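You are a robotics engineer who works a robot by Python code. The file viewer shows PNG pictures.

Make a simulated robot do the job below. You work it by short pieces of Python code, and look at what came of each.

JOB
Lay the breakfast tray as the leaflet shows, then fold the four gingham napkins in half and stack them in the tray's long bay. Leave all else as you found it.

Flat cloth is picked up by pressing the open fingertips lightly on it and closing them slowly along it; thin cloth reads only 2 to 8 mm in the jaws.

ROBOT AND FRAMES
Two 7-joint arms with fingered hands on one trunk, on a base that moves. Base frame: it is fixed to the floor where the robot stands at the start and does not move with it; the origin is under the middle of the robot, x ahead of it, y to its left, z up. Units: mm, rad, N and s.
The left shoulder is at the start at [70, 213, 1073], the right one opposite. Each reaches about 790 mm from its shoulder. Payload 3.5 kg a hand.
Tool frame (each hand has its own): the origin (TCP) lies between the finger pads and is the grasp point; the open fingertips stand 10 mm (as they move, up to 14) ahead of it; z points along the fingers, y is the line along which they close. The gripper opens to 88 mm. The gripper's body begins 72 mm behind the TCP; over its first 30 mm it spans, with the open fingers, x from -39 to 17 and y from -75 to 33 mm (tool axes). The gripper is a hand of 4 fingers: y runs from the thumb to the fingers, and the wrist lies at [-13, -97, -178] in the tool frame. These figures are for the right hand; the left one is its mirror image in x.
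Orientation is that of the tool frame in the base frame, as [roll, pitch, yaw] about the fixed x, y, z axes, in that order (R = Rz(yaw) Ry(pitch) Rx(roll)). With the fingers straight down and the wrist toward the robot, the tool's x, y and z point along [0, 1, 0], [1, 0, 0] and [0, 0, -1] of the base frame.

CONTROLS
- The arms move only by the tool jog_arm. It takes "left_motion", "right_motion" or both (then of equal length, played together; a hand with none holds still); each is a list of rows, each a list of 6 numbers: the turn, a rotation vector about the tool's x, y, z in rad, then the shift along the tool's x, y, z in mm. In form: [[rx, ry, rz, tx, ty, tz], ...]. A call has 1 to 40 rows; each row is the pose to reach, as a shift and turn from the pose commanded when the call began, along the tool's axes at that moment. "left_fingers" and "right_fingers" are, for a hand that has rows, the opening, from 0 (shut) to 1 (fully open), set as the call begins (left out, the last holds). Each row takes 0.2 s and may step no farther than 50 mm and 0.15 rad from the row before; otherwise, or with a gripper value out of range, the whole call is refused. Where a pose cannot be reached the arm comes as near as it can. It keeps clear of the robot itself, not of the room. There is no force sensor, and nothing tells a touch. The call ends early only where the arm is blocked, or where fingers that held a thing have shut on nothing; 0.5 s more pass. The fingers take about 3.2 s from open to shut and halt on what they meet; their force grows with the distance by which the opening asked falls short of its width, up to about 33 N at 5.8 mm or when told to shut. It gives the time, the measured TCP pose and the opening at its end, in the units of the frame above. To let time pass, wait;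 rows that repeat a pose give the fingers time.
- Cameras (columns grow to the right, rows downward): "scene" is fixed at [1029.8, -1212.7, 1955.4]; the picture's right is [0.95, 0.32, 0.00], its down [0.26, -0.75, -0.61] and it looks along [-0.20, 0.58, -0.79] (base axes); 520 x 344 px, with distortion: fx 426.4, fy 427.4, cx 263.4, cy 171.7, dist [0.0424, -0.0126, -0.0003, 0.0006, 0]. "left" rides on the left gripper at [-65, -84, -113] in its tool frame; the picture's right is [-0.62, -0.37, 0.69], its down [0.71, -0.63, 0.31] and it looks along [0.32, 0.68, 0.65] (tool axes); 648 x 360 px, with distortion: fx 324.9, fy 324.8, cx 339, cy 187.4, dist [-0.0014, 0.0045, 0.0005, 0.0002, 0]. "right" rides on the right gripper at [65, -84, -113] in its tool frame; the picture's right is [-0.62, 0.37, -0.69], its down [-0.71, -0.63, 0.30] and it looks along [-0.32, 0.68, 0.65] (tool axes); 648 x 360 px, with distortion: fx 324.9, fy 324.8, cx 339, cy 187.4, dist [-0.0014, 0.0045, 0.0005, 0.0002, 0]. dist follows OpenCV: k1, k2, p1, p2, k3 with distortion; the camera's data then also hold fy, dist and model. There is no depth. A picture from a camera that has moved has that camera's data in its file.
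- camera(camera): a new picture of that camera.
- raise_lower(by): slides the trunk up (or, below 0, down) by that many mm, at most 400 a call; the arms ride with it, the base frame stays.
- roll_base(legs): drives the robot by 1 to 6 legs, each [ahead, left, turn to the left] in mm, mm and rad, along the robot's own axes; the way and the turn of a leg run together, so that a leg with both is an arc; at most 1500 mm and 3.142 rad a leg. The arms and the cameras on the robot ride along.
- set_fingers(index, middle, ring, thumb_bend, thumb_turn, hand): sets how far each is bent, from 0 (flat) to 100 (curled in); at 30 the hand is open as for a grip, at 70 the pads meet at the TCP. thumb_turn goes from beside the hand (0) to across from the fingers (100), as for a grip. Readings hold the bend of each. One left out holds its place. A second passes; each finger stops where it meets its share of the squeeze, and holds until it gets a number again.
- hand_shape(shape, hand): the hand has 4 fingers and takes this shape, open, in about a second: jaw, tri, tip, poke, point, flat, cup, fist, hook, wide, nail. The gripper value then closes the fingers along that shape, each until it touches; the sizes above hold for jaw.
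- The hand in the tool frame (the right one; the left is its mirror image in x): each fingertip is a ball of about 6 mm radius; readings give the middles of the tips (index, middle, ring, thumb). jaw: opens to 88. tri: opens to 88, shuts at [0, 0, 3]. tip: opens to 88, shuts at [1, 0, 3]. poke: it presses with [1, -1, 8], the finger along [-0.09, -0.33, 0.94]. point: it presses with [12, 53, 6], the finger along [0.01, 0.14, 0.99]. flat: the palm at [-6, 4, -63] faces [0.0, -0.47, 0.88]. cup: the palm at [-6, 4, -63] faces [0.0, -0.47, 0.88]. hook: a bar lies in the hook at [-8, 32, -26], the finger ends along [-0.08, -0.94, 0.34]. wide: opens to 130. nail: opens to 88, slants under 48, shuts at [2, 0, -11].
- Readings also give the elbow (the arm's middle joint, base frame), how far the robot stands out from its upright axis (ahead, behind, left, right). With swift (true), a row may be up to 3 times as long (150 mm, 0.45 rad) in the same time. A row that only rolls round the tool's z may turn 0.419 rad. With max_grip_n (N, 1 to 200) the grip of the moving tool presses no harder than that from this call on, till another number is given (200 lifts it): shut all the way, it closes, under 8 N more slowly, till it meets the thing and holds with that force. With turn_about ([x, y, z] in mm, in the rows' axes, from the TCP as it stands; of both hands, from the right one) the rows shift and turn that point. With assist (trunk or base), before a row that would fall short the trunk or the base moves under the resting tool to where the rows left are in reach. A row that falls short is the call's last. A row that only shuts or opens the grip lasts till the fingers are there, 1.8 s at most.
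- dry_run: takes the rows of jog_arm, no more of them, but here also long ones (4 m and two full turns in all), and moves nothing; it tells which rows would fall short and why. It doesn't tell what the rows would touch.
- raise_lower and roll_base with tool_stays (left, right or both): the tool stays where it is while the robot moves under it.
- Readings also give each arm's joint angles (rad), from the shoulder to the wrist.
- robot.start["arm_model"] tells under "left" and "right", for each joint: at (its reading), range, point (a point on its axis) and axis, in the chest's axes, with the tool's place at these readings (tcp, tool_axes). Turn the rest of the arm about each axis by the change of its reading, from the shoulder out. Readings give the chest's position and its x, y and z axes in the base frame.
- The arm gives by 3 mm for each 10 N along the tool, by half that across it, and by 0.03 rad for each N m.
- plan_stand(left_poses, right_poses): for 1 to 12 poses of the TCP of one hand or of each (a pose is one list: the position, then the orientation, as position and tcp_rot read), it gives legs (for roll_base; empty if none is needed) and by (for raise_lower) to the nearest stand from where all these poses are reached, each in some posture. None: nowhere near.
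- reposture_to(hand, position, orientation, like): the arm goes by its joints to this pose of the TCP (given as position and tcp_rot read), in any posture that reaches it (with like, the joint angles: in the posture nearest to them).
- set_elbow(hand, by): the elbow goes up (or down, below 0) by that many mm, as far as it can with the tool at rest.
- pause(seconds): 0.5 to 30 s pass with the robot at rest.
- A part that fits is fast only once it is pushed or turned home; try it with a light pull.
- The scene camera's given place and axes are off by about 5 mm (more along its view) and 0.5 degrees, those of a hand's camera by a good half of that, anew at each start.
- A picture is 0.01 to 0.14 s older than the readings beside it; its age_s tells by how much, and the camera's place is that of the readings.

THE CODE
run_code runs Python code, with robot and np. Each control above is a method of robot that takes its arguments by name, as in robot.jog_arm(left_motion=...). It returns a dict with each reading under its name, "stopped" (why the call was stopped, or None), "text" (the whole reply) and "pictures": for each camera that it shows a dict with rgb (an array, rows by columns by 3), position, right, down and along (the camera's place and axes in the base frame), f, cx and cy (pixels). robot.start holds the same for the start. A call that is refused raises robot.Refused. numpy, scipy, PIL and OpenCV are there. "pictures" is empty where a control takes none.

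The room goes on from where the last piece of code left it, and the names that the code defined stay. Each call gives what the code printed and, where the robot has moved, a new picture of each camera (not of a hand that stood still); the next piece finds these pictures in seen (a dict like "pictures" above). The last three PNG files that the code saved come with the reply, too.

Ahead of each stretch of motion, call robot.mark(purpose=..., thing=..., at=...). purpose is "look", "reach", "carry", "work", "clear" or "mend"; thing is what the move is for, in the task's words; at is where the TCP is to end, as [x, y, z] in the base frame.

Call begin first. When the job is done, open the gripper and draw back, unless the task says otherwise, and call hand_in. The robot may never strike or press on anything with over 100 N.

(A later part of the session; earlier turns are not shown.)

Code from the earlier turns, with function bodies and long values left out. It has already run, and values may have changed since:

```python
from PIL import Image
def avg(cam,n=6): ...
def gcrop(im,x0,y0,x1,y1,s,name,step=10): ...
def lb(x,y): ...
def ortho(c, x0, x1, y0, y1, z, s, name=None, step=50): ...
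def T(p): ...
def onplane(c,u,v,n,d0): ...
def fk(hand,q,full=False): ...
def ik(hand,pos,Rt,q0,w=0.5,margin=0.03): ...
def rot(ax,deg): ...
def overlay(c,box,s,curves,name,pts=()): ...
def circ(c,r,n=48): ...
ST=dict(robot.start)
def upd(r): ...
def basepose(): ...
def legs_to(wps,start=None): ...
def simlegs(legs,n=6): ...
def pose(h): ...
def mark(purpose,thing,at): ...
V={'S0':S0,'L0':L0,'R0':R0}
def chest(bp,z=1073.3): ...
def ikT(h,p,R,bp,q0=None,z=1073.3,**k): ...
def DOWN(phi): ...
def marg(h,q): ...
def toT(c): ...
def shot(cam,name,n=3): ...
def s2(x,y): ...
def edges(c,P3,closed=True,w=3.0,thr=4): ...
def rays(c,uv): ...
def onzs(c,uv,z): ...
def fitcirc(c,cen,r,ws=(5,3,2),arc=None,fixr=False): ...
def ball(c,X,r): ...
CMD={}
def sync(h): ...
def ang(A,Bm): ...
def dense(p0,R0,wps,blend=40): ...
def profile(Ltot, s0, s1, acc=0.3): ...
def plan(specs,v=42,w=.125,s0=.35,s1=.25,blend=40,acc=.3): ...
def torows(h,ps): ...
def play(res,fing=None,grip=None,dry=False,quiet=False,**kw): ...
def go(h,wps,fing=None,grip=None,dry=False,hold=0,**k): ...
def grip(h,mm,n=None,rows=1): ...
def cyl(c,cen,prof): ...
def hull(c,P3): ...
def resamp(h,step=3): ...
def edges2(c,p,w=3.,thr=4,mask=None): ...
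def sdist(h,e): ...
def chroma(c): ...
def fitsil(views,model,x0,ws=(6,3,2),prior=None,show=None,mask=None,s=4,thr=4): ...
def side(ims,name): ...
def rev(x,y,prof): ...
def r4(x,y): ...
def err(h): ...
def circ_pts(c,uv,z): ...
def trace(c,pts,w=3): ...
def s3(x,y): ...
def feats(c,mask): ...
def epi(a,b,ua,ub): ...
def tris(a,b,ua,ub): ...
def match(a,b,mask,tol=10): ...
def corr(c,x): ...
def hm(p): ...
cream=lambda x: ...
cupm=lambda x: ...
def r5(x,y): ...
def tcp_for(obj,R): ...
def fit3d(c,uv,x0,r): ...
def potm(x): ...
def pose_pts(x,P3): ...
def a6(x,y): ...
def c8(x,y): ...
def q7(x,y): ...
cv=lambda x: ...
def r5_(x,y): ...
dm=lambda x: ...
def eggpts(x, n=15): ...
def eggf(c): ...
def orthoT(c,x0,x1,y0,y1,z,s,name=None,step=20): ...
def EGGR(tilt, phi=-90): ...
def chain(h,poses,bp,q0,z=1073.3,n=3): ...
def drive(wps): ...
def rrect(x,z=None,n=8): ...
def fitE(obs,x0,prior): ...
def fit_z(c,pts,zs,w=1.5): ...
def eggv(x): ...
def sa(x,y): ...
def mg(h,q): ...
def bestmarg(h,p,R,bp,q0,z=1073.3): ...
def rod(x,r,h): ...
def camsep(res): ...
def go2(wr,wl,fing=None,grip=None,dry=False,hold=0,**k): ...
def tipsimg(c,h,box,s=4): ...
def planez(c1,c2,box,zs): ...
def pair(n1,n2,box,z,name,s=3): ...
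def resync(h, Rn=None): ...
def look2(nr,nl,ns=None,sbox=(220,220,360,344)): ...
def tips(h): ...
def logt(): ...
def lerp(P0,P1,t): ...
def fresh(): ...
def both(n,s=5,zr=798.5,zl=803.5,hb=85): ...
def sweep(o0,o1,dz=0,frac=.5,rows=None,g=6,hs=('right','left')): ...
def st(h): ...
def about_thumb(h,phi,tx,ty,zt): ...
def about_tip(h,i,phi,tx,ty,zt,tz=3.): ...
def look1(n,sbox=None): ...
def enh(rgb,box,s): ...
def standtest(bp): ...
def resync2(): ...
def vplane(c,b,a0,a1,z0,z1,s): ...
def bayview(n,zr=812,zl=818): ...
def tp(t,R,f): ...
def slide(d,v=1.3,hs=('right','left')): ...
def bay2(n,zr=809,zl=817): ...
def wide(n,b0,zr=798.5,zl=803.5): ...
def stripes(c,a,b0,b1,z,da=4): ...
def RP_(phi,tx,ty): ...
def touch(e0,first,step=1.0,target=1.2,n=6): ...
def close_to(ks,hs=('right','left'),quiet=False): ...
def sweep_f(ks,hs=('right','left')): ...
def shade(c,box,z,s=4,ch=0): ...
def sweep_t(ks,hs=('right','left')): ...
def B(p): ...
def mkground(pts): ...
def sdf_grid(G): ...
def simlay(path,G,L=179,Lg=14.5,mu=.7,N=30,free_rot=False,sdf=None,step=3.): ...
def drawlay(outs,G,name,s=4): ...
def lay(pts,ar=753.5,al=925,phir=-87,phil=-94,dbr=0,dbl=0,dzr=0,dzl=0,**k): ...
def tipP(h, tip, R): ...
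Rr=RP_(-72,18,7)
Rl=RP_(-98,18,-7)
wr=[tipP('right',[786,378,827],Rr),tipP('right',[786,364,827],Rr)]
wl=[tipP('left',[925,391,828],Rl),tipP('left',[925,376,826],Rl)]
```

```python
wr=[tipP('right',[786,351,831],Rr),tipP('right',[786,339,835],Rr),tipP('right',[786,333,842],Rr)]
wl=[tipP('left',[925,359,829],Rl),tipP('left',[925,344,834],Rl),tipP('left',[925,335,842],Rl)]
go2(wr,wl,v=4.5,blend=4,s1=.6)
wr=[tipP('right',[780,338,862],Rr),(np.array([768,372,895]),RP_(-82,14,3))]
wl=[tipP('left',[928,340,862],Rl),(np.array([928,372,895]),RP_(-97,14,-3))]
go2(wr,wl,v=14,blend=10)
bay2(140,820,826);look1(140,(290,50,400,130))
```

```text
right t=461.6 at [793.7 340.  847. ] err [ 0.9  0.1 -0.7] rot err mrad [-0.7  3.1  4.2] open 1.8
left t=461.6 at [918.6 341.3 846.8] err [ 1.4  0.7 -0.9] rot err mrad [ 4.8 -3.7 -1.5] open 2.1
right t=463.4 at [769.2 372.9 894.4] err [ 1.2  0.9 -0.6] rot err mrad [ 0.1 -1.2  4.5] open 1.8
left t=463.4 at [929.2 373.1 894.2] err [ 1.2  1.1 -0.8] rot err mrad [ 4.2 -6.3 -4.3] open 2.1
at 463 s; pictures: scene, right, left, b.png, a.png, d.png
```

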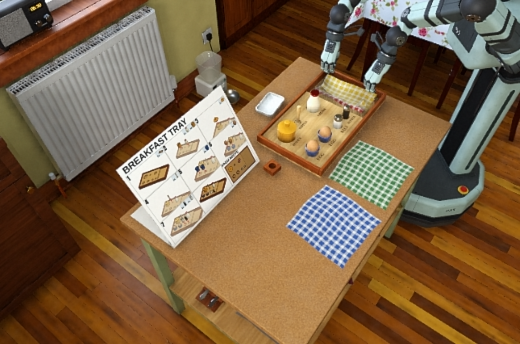

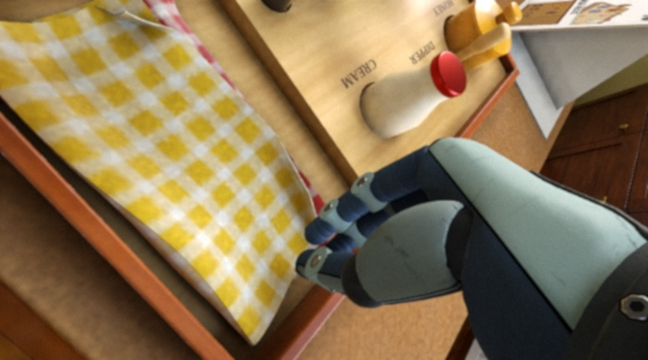

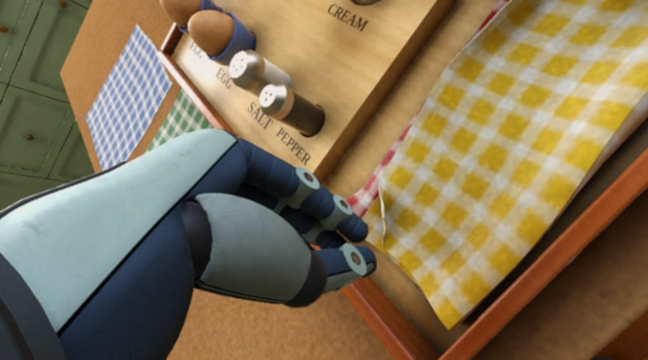

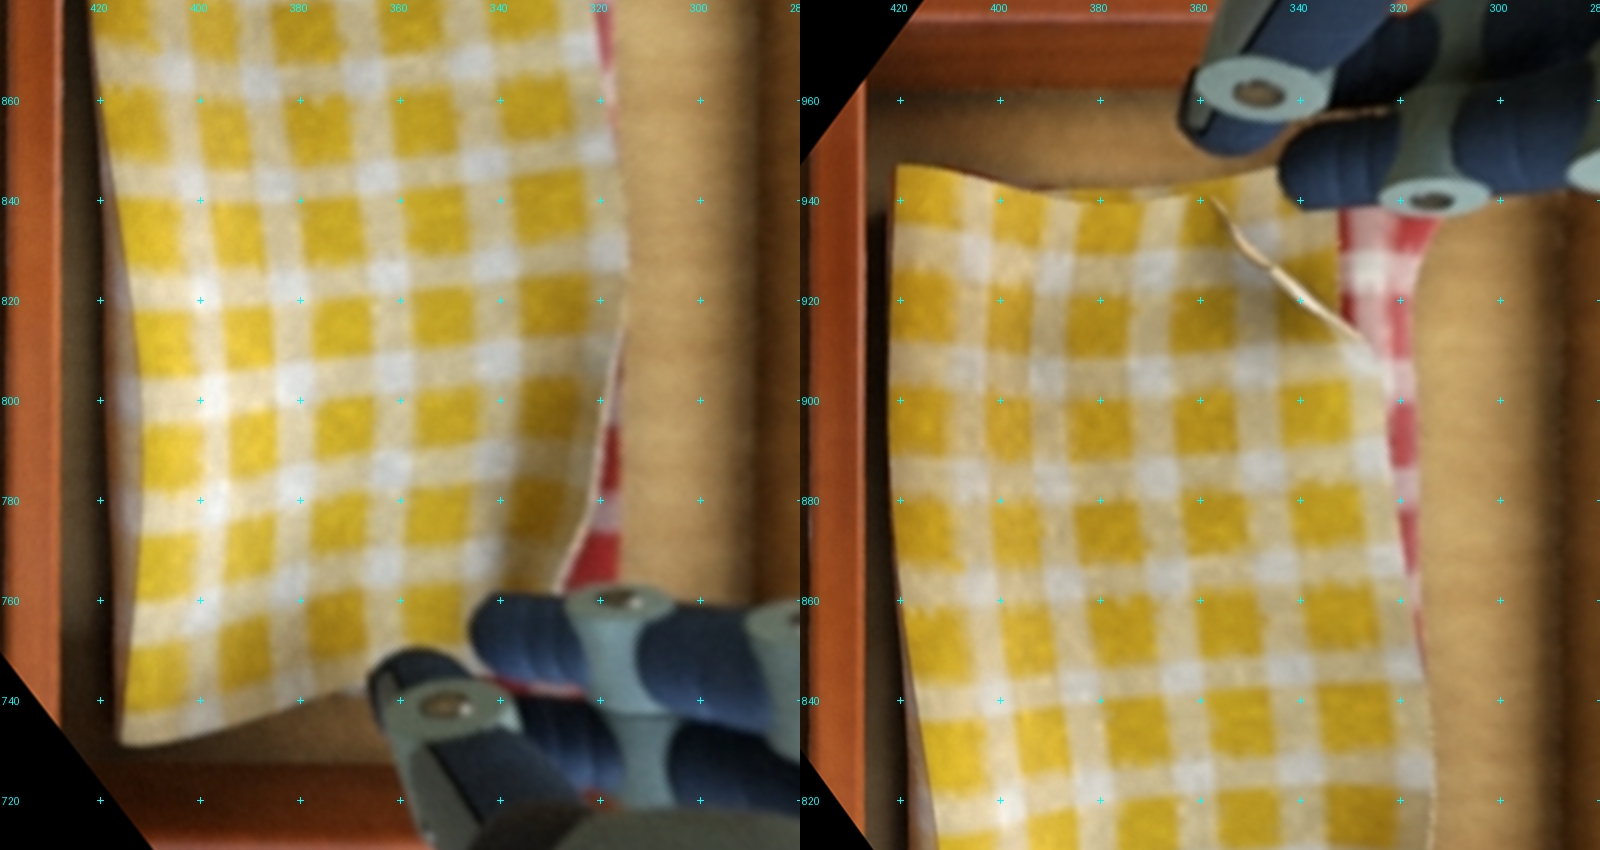

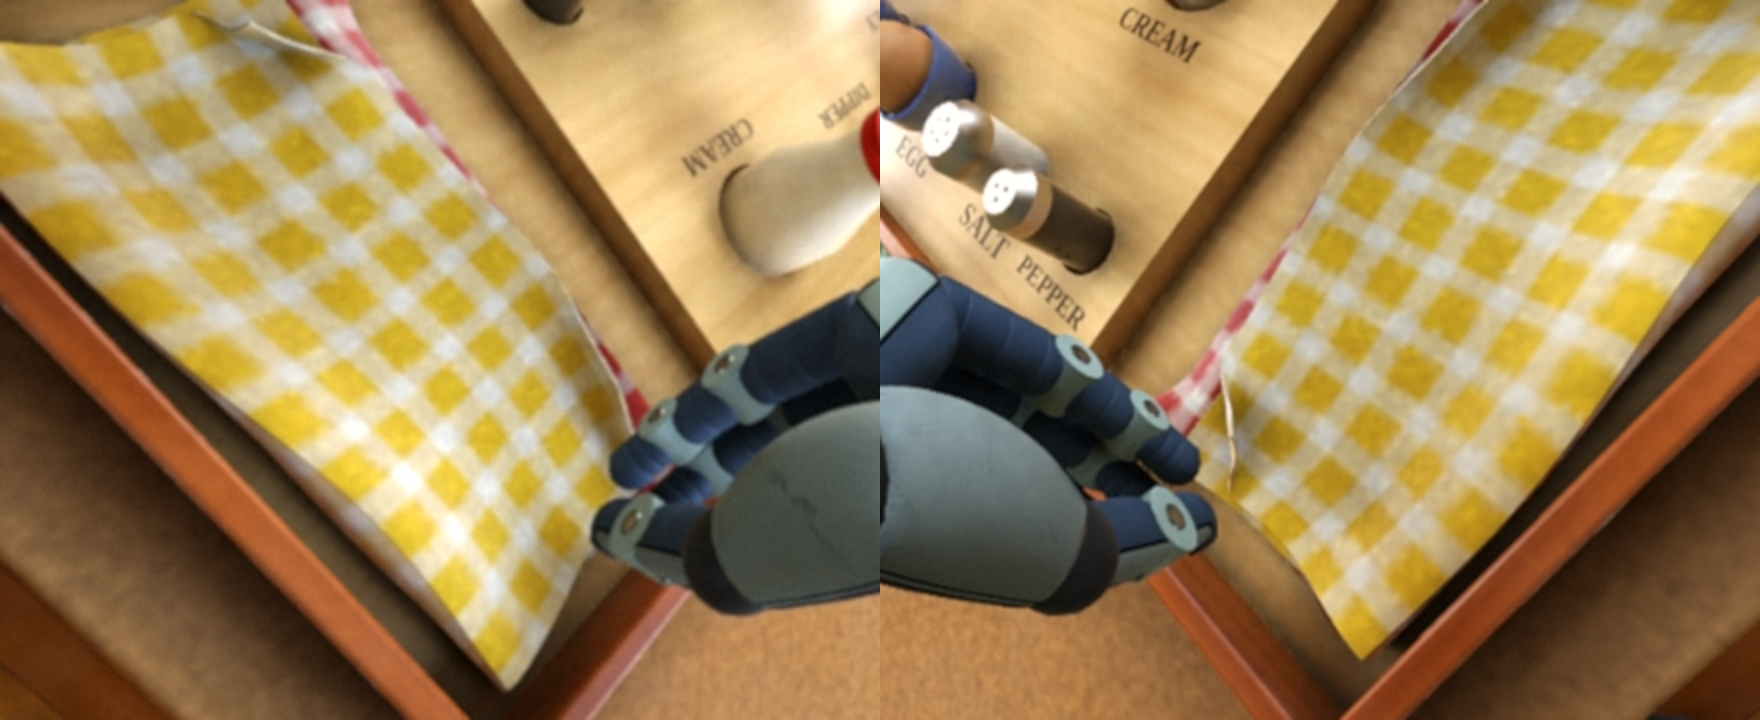

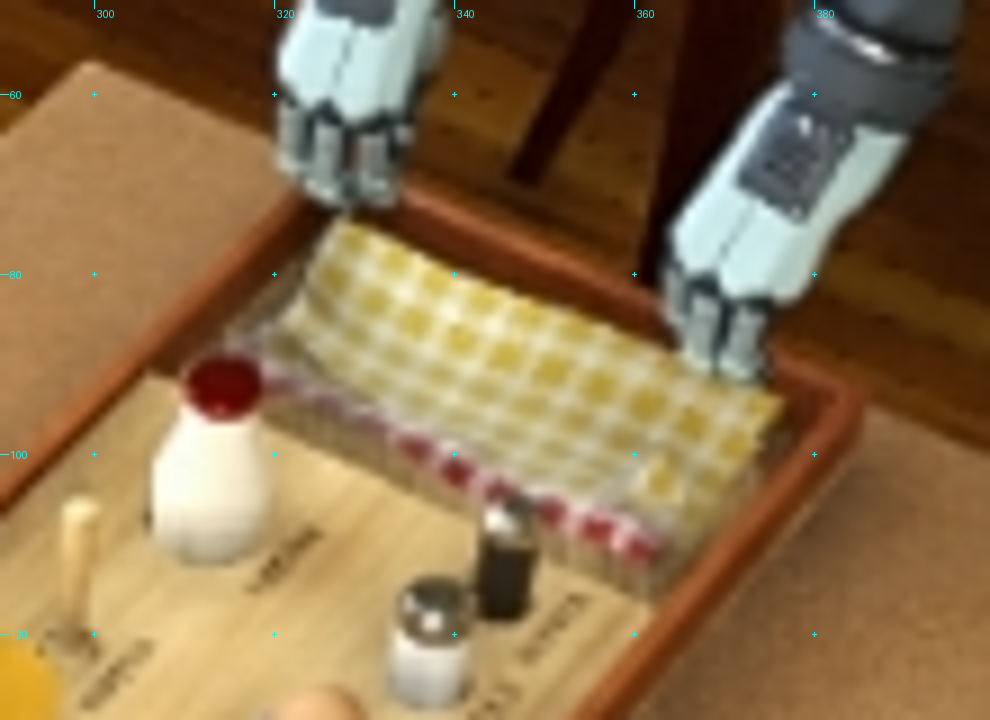

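```python
upd(robot.pause(seconds=1.0))
bay2(141,820,826)
cl=V['L141'];cr=V['R141']
side([Image.fromarray(cr['rgb'][0:110,60:200]).resize((840,660),Image.BICUBIC),Image.fromarray(cr['rgb'][150:260,230:370]).resize((840,660),Image.BICUBIC)],'a.png')
```

```text
at 464 s; pictures: scene, b.png, a.png
```

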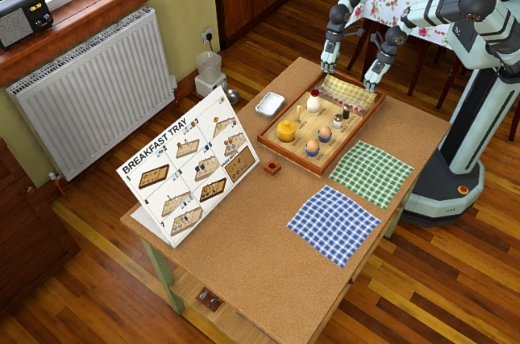

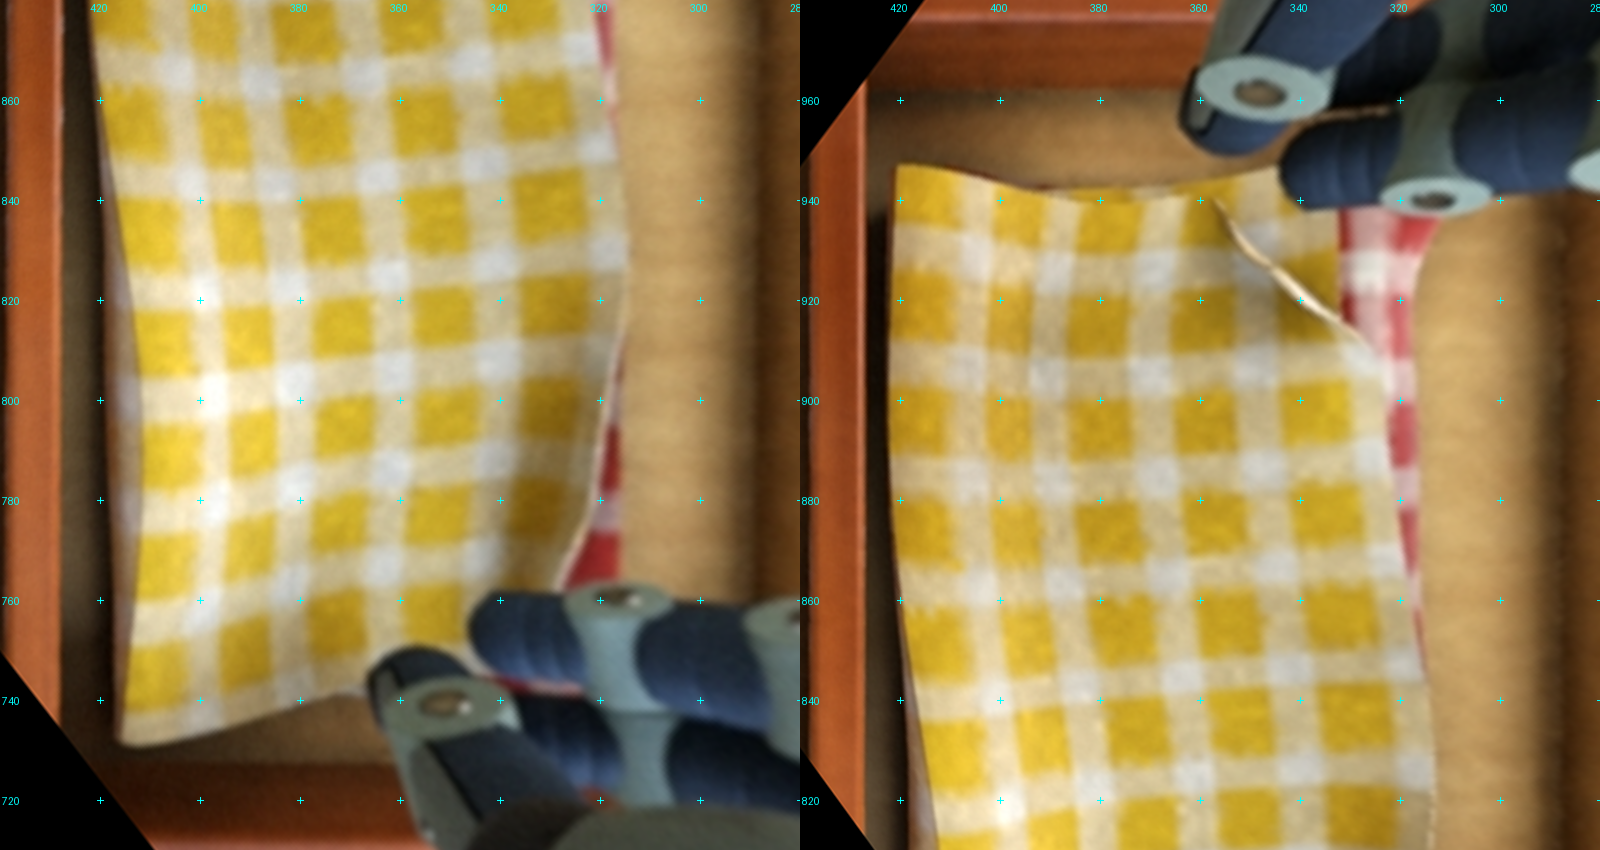

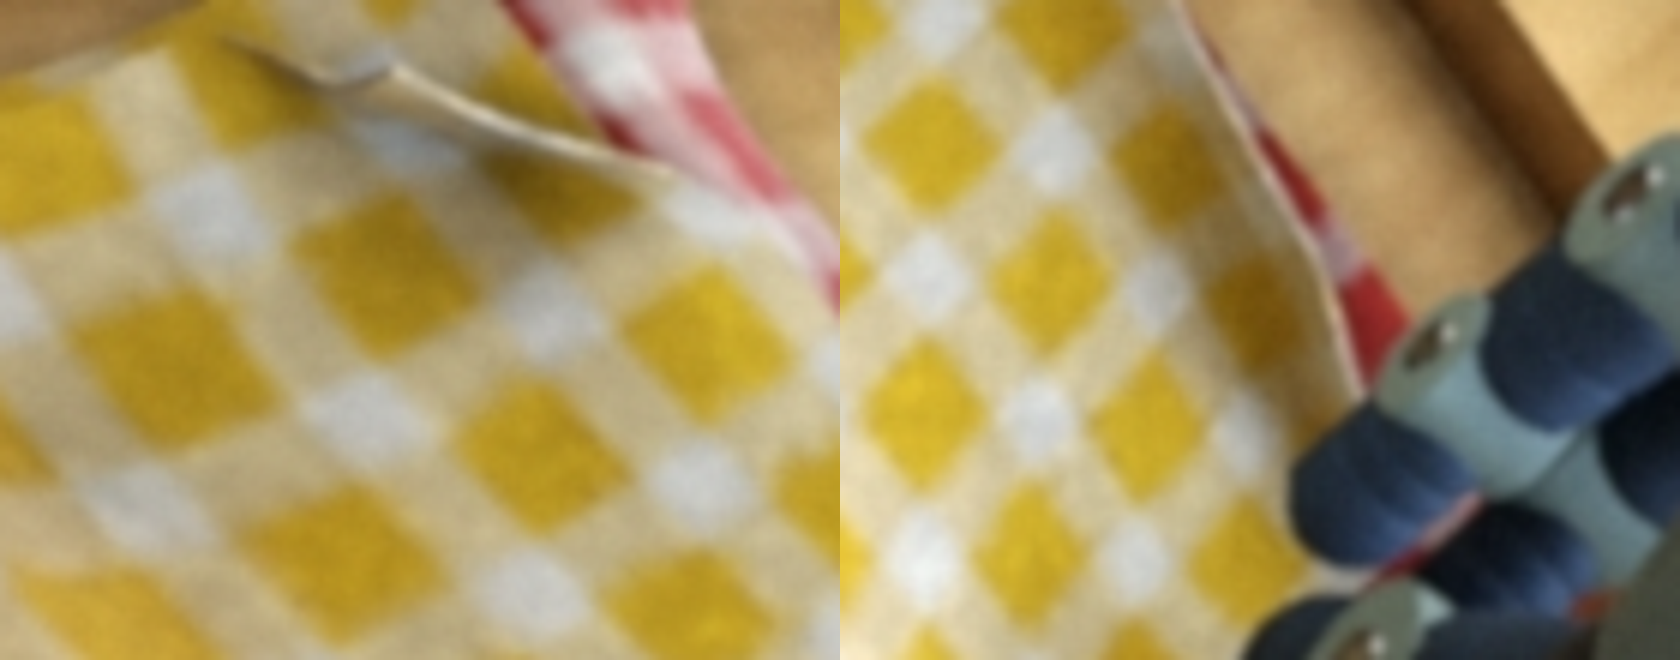

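```python
Rr=RP_(-84,14,4);Rl=RP_(-88,14,-4)
mark('mend','yellow napkin (flatten the corners)',[772,332,826])
wr=[tipP('right',[764,352,852],Rr),tipP('right',[764,348,835],Rr)]
wl=[tipP('left',[924,366,852],Rl),tipP('left',[925,362,835],Rl)]
go2(wr,wl,v=12,blend=8,s1=.5)
wr=[tipP('right',[763,332,832],Rr),tipP('right',[762,325,827],Rr),tipP('right',[762,324,819],Rr)]
wl=[tipP('left',[937,342,833],Rl),tipP('left',[942,334,827],Rl),tipP('left',[942,333,819],Rl)]
go2(wr,wl,v=5,blend=4)
print(tips('right'),tips('left'))
Rr2=RP_(-78,16,5)
wr=[tipP('right',[763,326,845],Rr),tipP('right',[790,385,862],Rr2)]
wl=[tipP('left',[942,335,845],Rl),(np.array([935,385,890]),RP_(-97,14,-3))]
go2(wr,wl,v=13,blend=10)
bay2(142,820,826);look1(142,(290,50,400,130))
```

```text
Traceback (most recent call last):
  File "code214", line 5, in <module>
    go2(wr,wl,v=12,blend=8,s1=.5)
    ~~~^^^^^^^^^^^^^^^^^^^^^^^^^^
  File "code98", line 5, in go2
    if camsep(res)<42: raise Exception('cameras too near %.0f'%camsep(res))
                       ^^^^^^^^^^^^^^^^^^^^^^^^^^^^^^^^^^^^^^^^^^^^^^^^^^^^
Exception: cameras too near 34
at 464 s; pictures: none, as the robot has not moved
```

```python
Rr=RP_(-82,14,5);Rl=RP_(-95,14,-5)
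wr=[tipP('right',[764,352,852],Rr),tipP('right',[764,348,835],Rr)]
wl=[tipP('left',[925,366,852],Rl),tipP('left',[926,362,835],Rl)]
go2(wr,wl,v=12,blend=8,s1=.5)
wr=[tipP('right',[763,332,832],Rr),tipP('right',[762,325,827],Rr),tipP('right',[762,324,819],Rr)]
wl=[tipP('left',[937,342,833],Rl),tipP('left',[942,334,827],Rl),tipP('left',[942,333,819],Rl)]
go2(wr,wl,v=5,blend=4)
print(tips('right'),tips('left'))
Rr2=RP_(-78,16,5)
wr=[tipP('right',[763,326,845],Rr),tipP('right',[782,385,866],Rr2)]
wl=[tipP('left',[942,335,845],Rl),(np.array([935,385,890]),RP_(-97,14,-3))]
go2(wr,wl,v=13,blend=10)
bay2(142,820,826);look1(142,(290,50,400,130))
```

```text
right t=466.2 at [773.4 354.4 839.9] err [ 1.5  0.3 -0.2] rot err mrad [ 0.7 -3.3 -2. ] open 1.8
left t=466.2 at [919.1 369.3 838.8] err [ 1.3  1.6 -1.3] rot err mrad [ 8.1 -4.2  0.8] open 2.1
right t=468.7 at [771.2 330.  823.4] err [ 1.2 -0.1 -0.7] rot err mrad [ 0.7 -3.3 -2. ] open 1.8
left t=468.7 at [935.5 339.4 823.3] err [ 1.8  0.8 -0.8] rot err mrad [ 8.1 -4.2  0.8] open 2.1
[[777.2 325.1 819.3]
 [763.3 322.7 817.2]
 [749.9 321.3 818.5]
 [770.8 338.3 823.3]] [[930.1 334.4 818.5]
 [943.4 333.3 818.2]
 [958.  331.4 819.4]
 [936.  347.4 824. ]]
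right t=471.1 at [790.7 391.9 870.9] err [ 1.2  0.5 -0.4] rot err mrad [-1.   1.7  2. ] open 1.8
left t=471.1 at [936.3 385.8 889.1] err [ 1.3  0.8 -0.9] rot err mrad [ 3.9 -0.2 -5.3] open 2.1
at 471 s; pictures: scene, right, left, b.png, a.png, d.png
```

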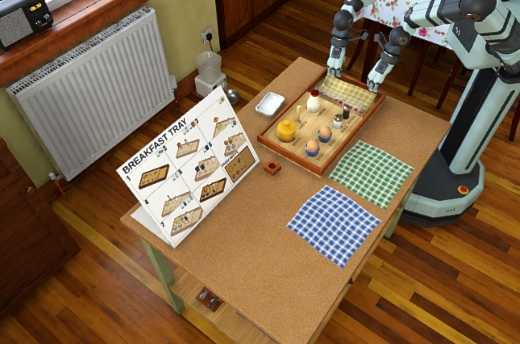

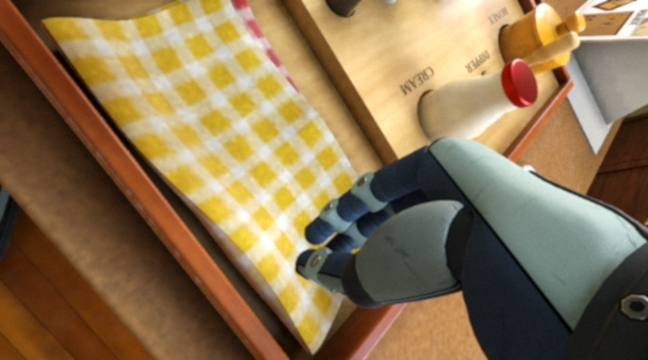

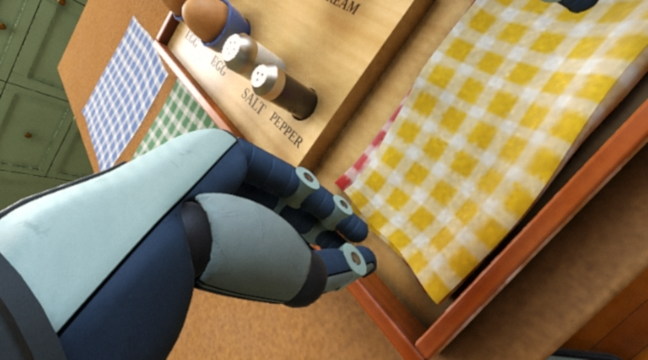

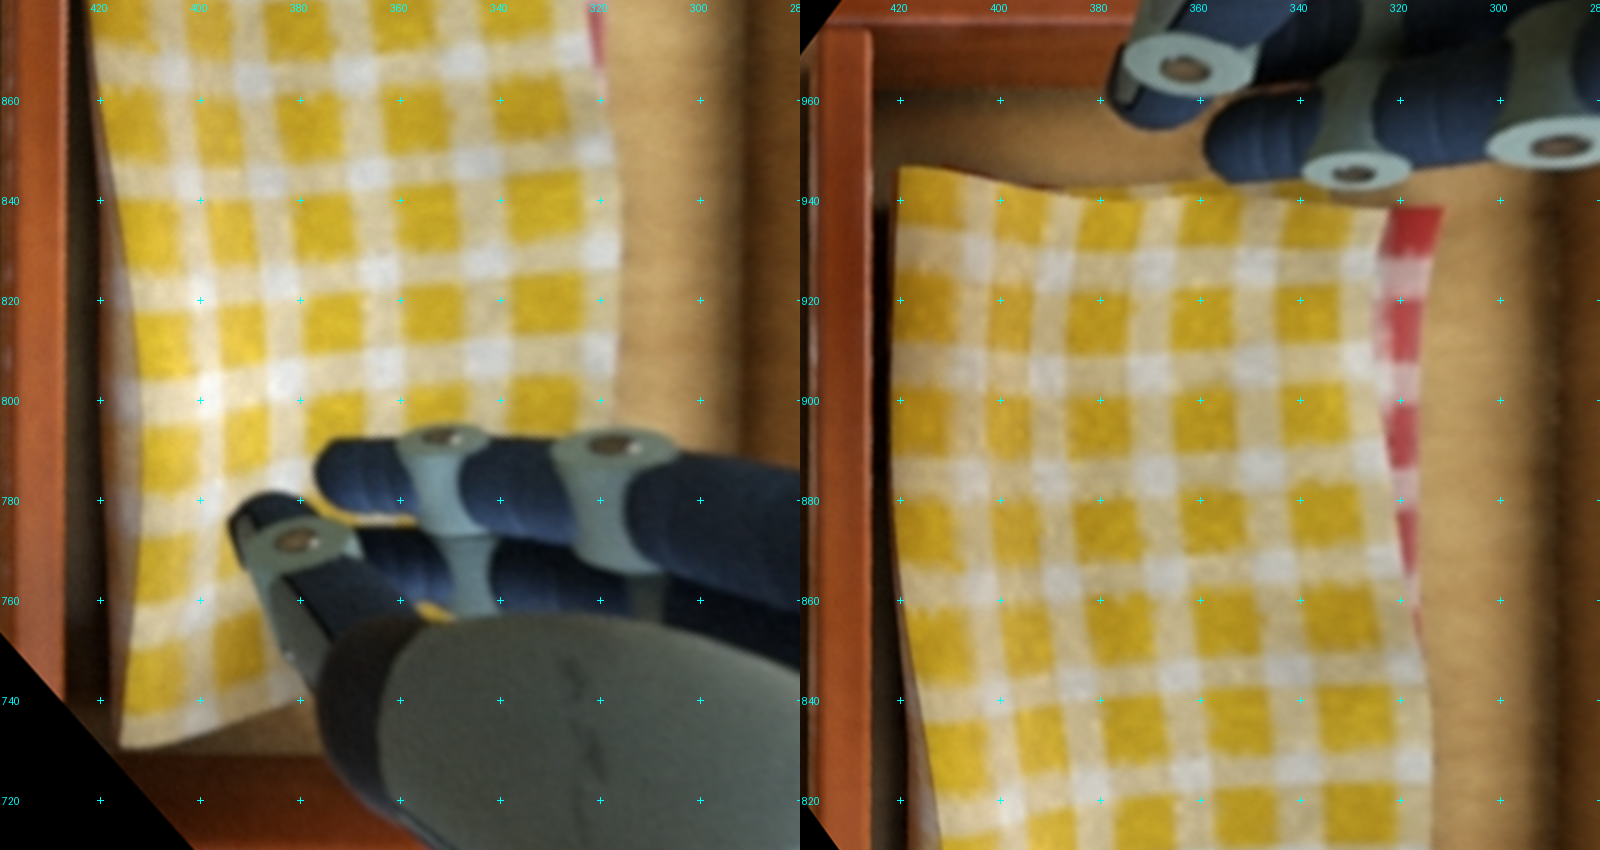

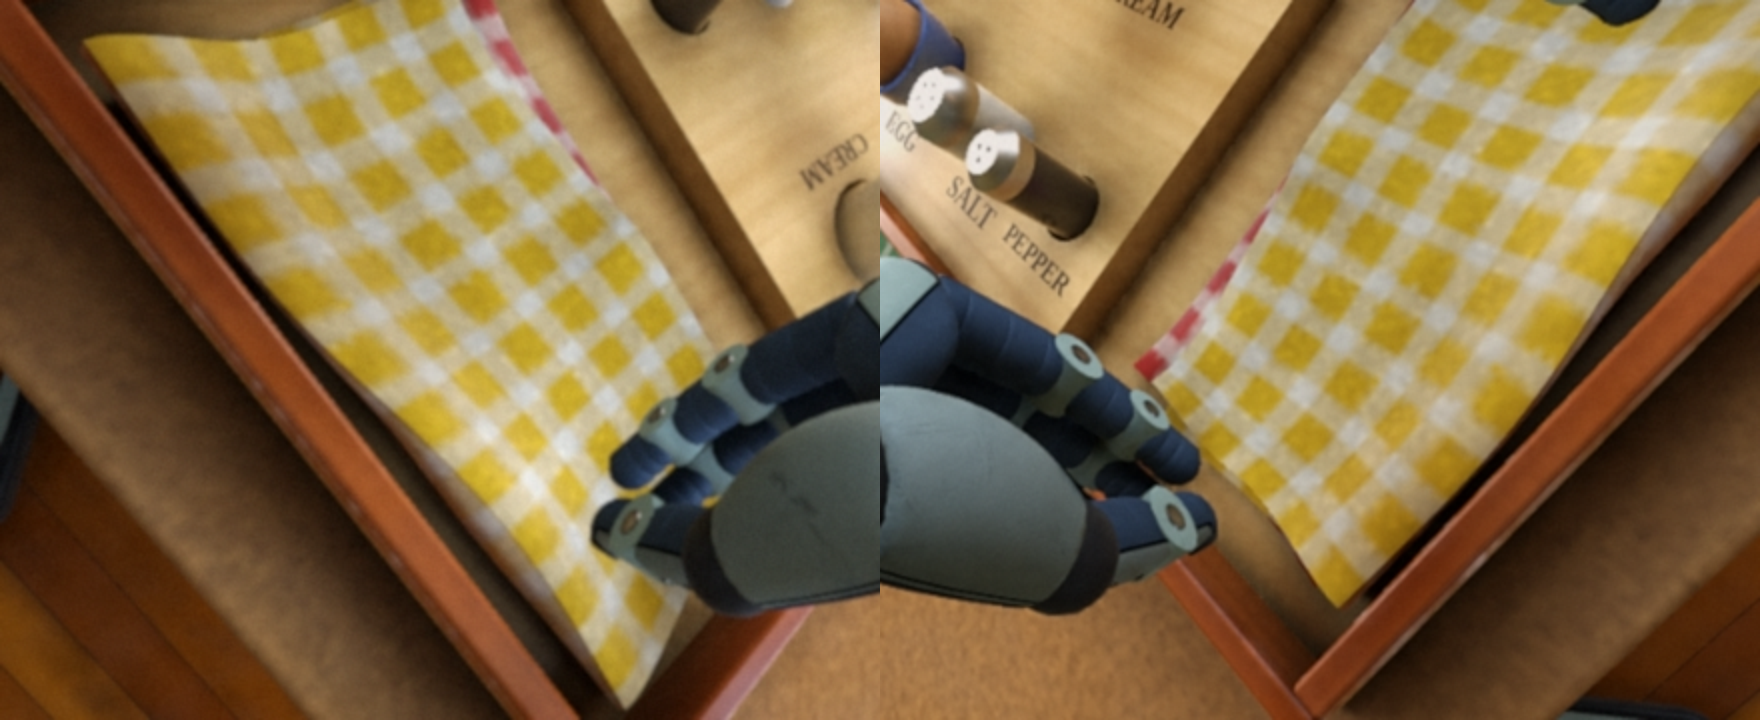

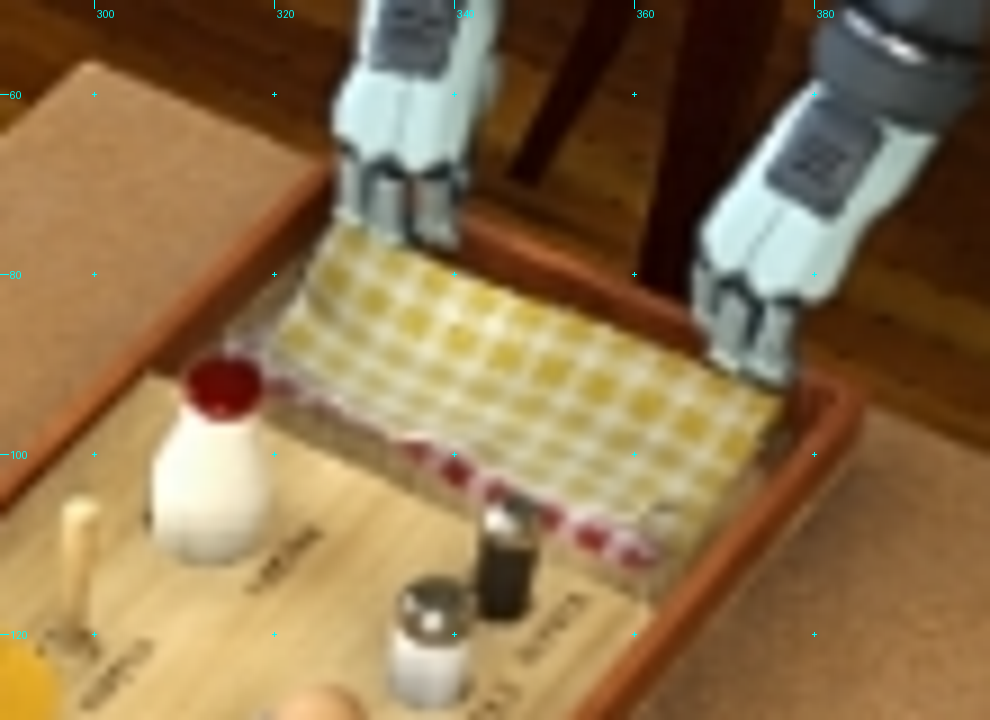

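```python
Rr=RP_(-82,18,5)
mark('work','yellow napkin (square the halves)',[812,388,817])
res=plan({'right':[tipP('right',[802,374,838],Rr),tipP('right',[803,373,817],Rr)]},v=12,blend=8)
print(min(np.linalg.norm((p+R@[65,-84,-113])-(CMD['left'][0]+CMD['left'][1]@[-65,-84,-113])) for p,R in res['right']))
play(res)
e0={'right':err('right')[2]}
touch({'right':-0.6},{'right':2.5},step=1.0,target=0.7)
print(tips('right'))
slide({'right':[0,10,0]},1.1)
bay2(143,820,826)
```

```text
46.766615410627544
right t=473.1 at [812.7 379.9 821.7] err [ 1.7  1.2 -0.7] rot err mrad [-1.7 -0.2 -3.3] open 1.8
{'right': (820.2, 0.9)}
[[818.1 374.6 815.7]
 [804.3 373.2 814.6]
 [790.8 370.8 815.1]
 [811.8 387.5 820.6]]
right t=476.0 at [812.3 388.4 820.6] err [ 1.3 -0.3  0.7] rot err mrad [-3.7 -0.4 -3.5] open 1.9
at 476 s; pictures: scene, right, b.png
```

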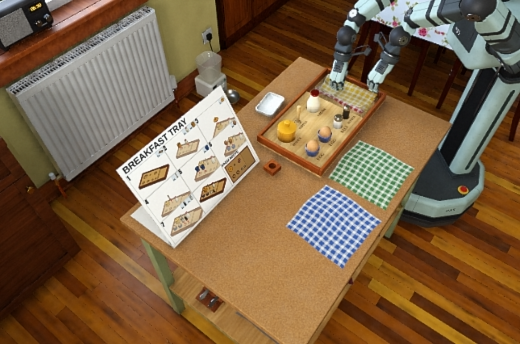

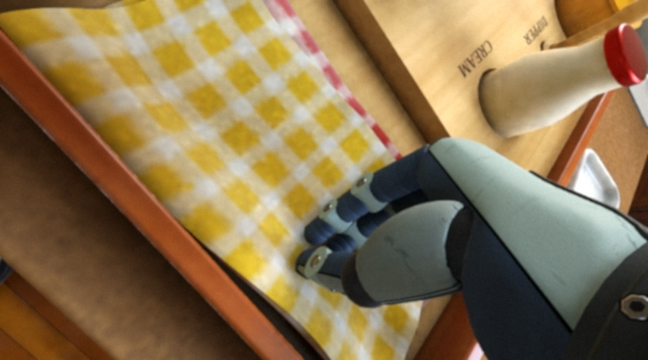

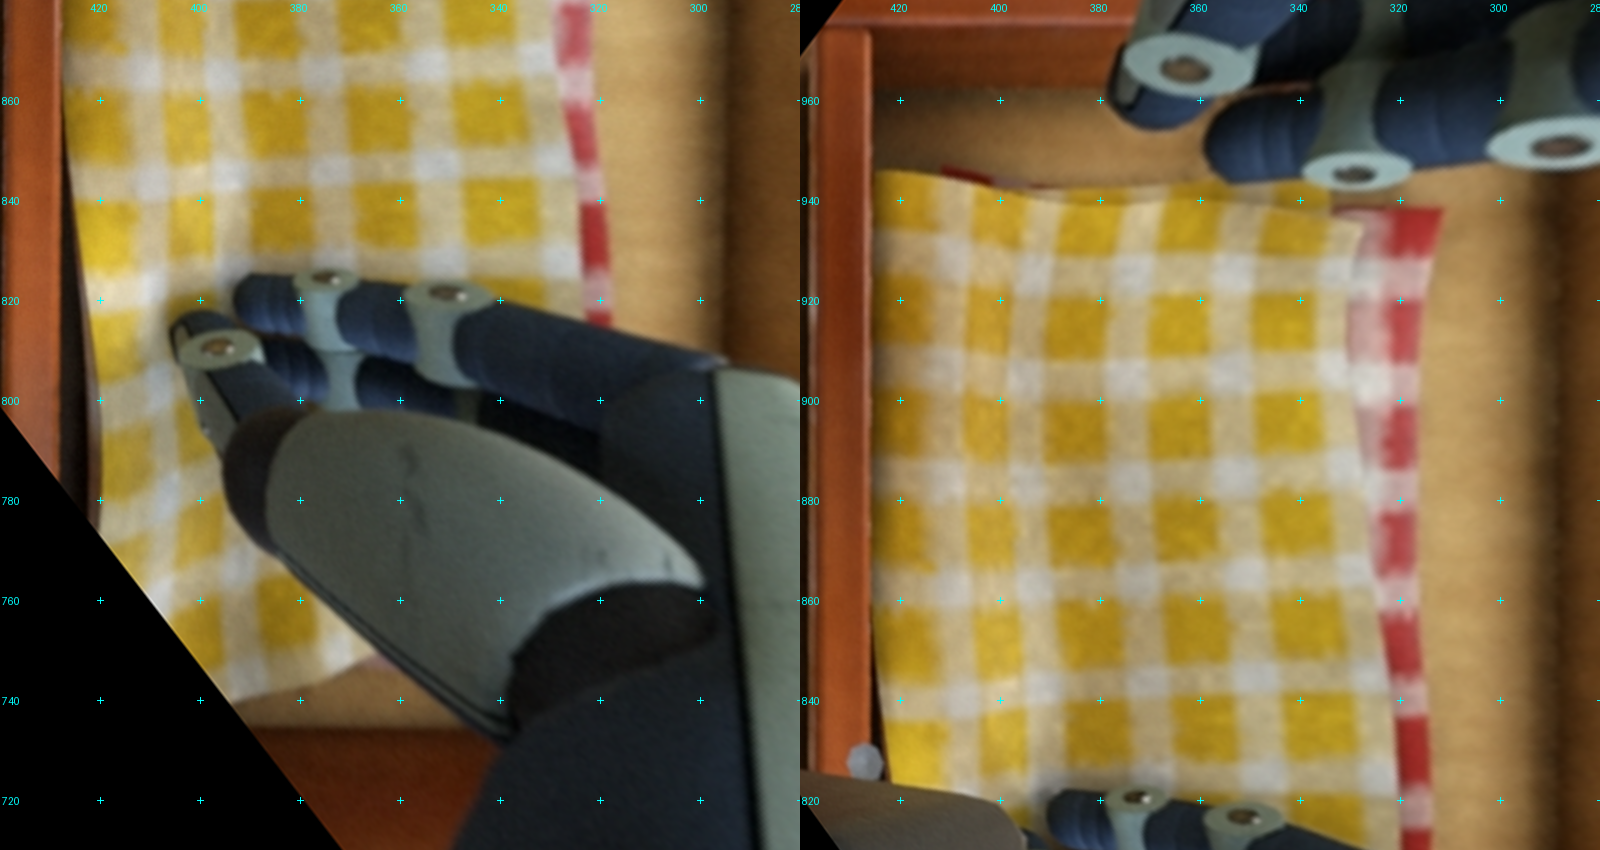

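```python
slide({'right':[0,3,0]},1.1)
mark('clear','yellow napkin',[713,397,895])
RG=RP_(-85,-1.3,0.6);LG=RP_(-96,-1.3,-0.3)
p,R=CMD['right']
wr=[(p+[0,0,22],R),(np.array([765,398,880]),RP_(-84,8,3)),(np.array([715,402,898]),RG)]
pl_,Rl_=CMD['left']
wl=[(pl_+[0,1,1],Rl_),(np.array([920,392,895]),RP_(-97,8,-2)),(np.array([875,397,898]),LG)]
res=plan({'right':wr,'left':wl},v=16,blend=12);print(camsep(res));play(res,dry=True)
for bp in ((1522,560,-133.8),(1524,545,-133.8),(1515,590,-133.8)):
    print(bp,np.hypot(bp[0]-1242,bp[1]-478),[[bestmarg(h,np.array([a,b,z]),R,np.array(bp,float),np.array(ST[h+'_joint angles']))[0] for h,a,R in (('right',1027,RG),('left',1187,LG))] for b,z in ((158,810),(150,900),(150,1035))])
```

```text
right t=476.9 at [812.9 391.2 820.3] err [ 1.9 -0.5  0.4] rot err mrad [-5.7  0.4 -3.6] open 1.8
45.76411180221755
11 rows: every row is in reach
left fingertips at the last pose, as now bent (base frame): [[948.0, 113.0, 895.0], [960.0, 106.0, 895.0], [973.0, 100.0, 898.0], [958.0, 123.0, 895.0]]
right fingertips at the last pose, as now bent (base frame): [[806.0, 160.0, 894.0], [793.0, 164.0, 894.0], [780.0, 166.0, 896.0], [806.0, 176.0, 894.0]]
(1522, 560, -133.8) 291.7601754866486 [[0.5, 0.1], [0.5, 0.2], [0.5, 0.1]]
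(1524, 545, -133.8) 289.8499611868182 [[0.5, 0.1], [0.5, 0.1], [0.5, 0.1]]
(1515, 590, -133.8) 295.0813447170119 [[0.5, 0.2], [0.5, 0.2], [0.5, 0.2]]
at 477 s; pictures: scene
```

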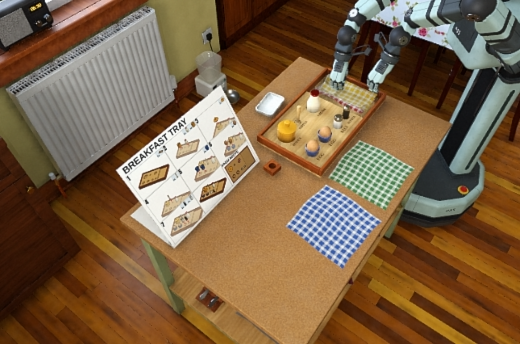

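```python
wr=[(p+[0,0,22],R),(np.array([765,385,880]),RP_(-84,8,3)),(np.array([723,372,900]),RG)]
wl=[(pl_+[0,0,1],Rl_),(np.array([922,378,895]),RP_(-97,8,-2)),(np.array([883,367,900]),LG)]
go2(wr,wl,v=16,blend=12)
bayview(144,820,826)
mark('reach','green napkin',[1027,180,900])
drive([(1400,745,-133.8),(1478,665,-133.8),(1510,590,-133.8)]);resync2()
print(pose('right')[0],pose('left')[0])
both(145,s=4,hb=100)
```

```text
right t=480.0 at [724.  372.4 898.8] err [ 1.   0.4 -1.2] rot err mrad [1.8 3.6 2.9] open 1.9
left t=480.0 at [883.2 368.4 899.1] err [ 0.2  1.4 -0.9] rot err mrad [ 8.3 -8.2 -6.7] open 2.1
t 483.7 base [1500.7  593.  -133.8] {'left': (array([ 7.8, -1.6, -0.4]), np.float64(0.008)), 'right': (array([ 8.9, -2.7, -0.5]), np.float64(0.002))}
[1025.7  181.5  899.5] [1184.6  177.1  899.6]
at 484 s; pictures: scene, right, left, d.png, b.png, a.png
```

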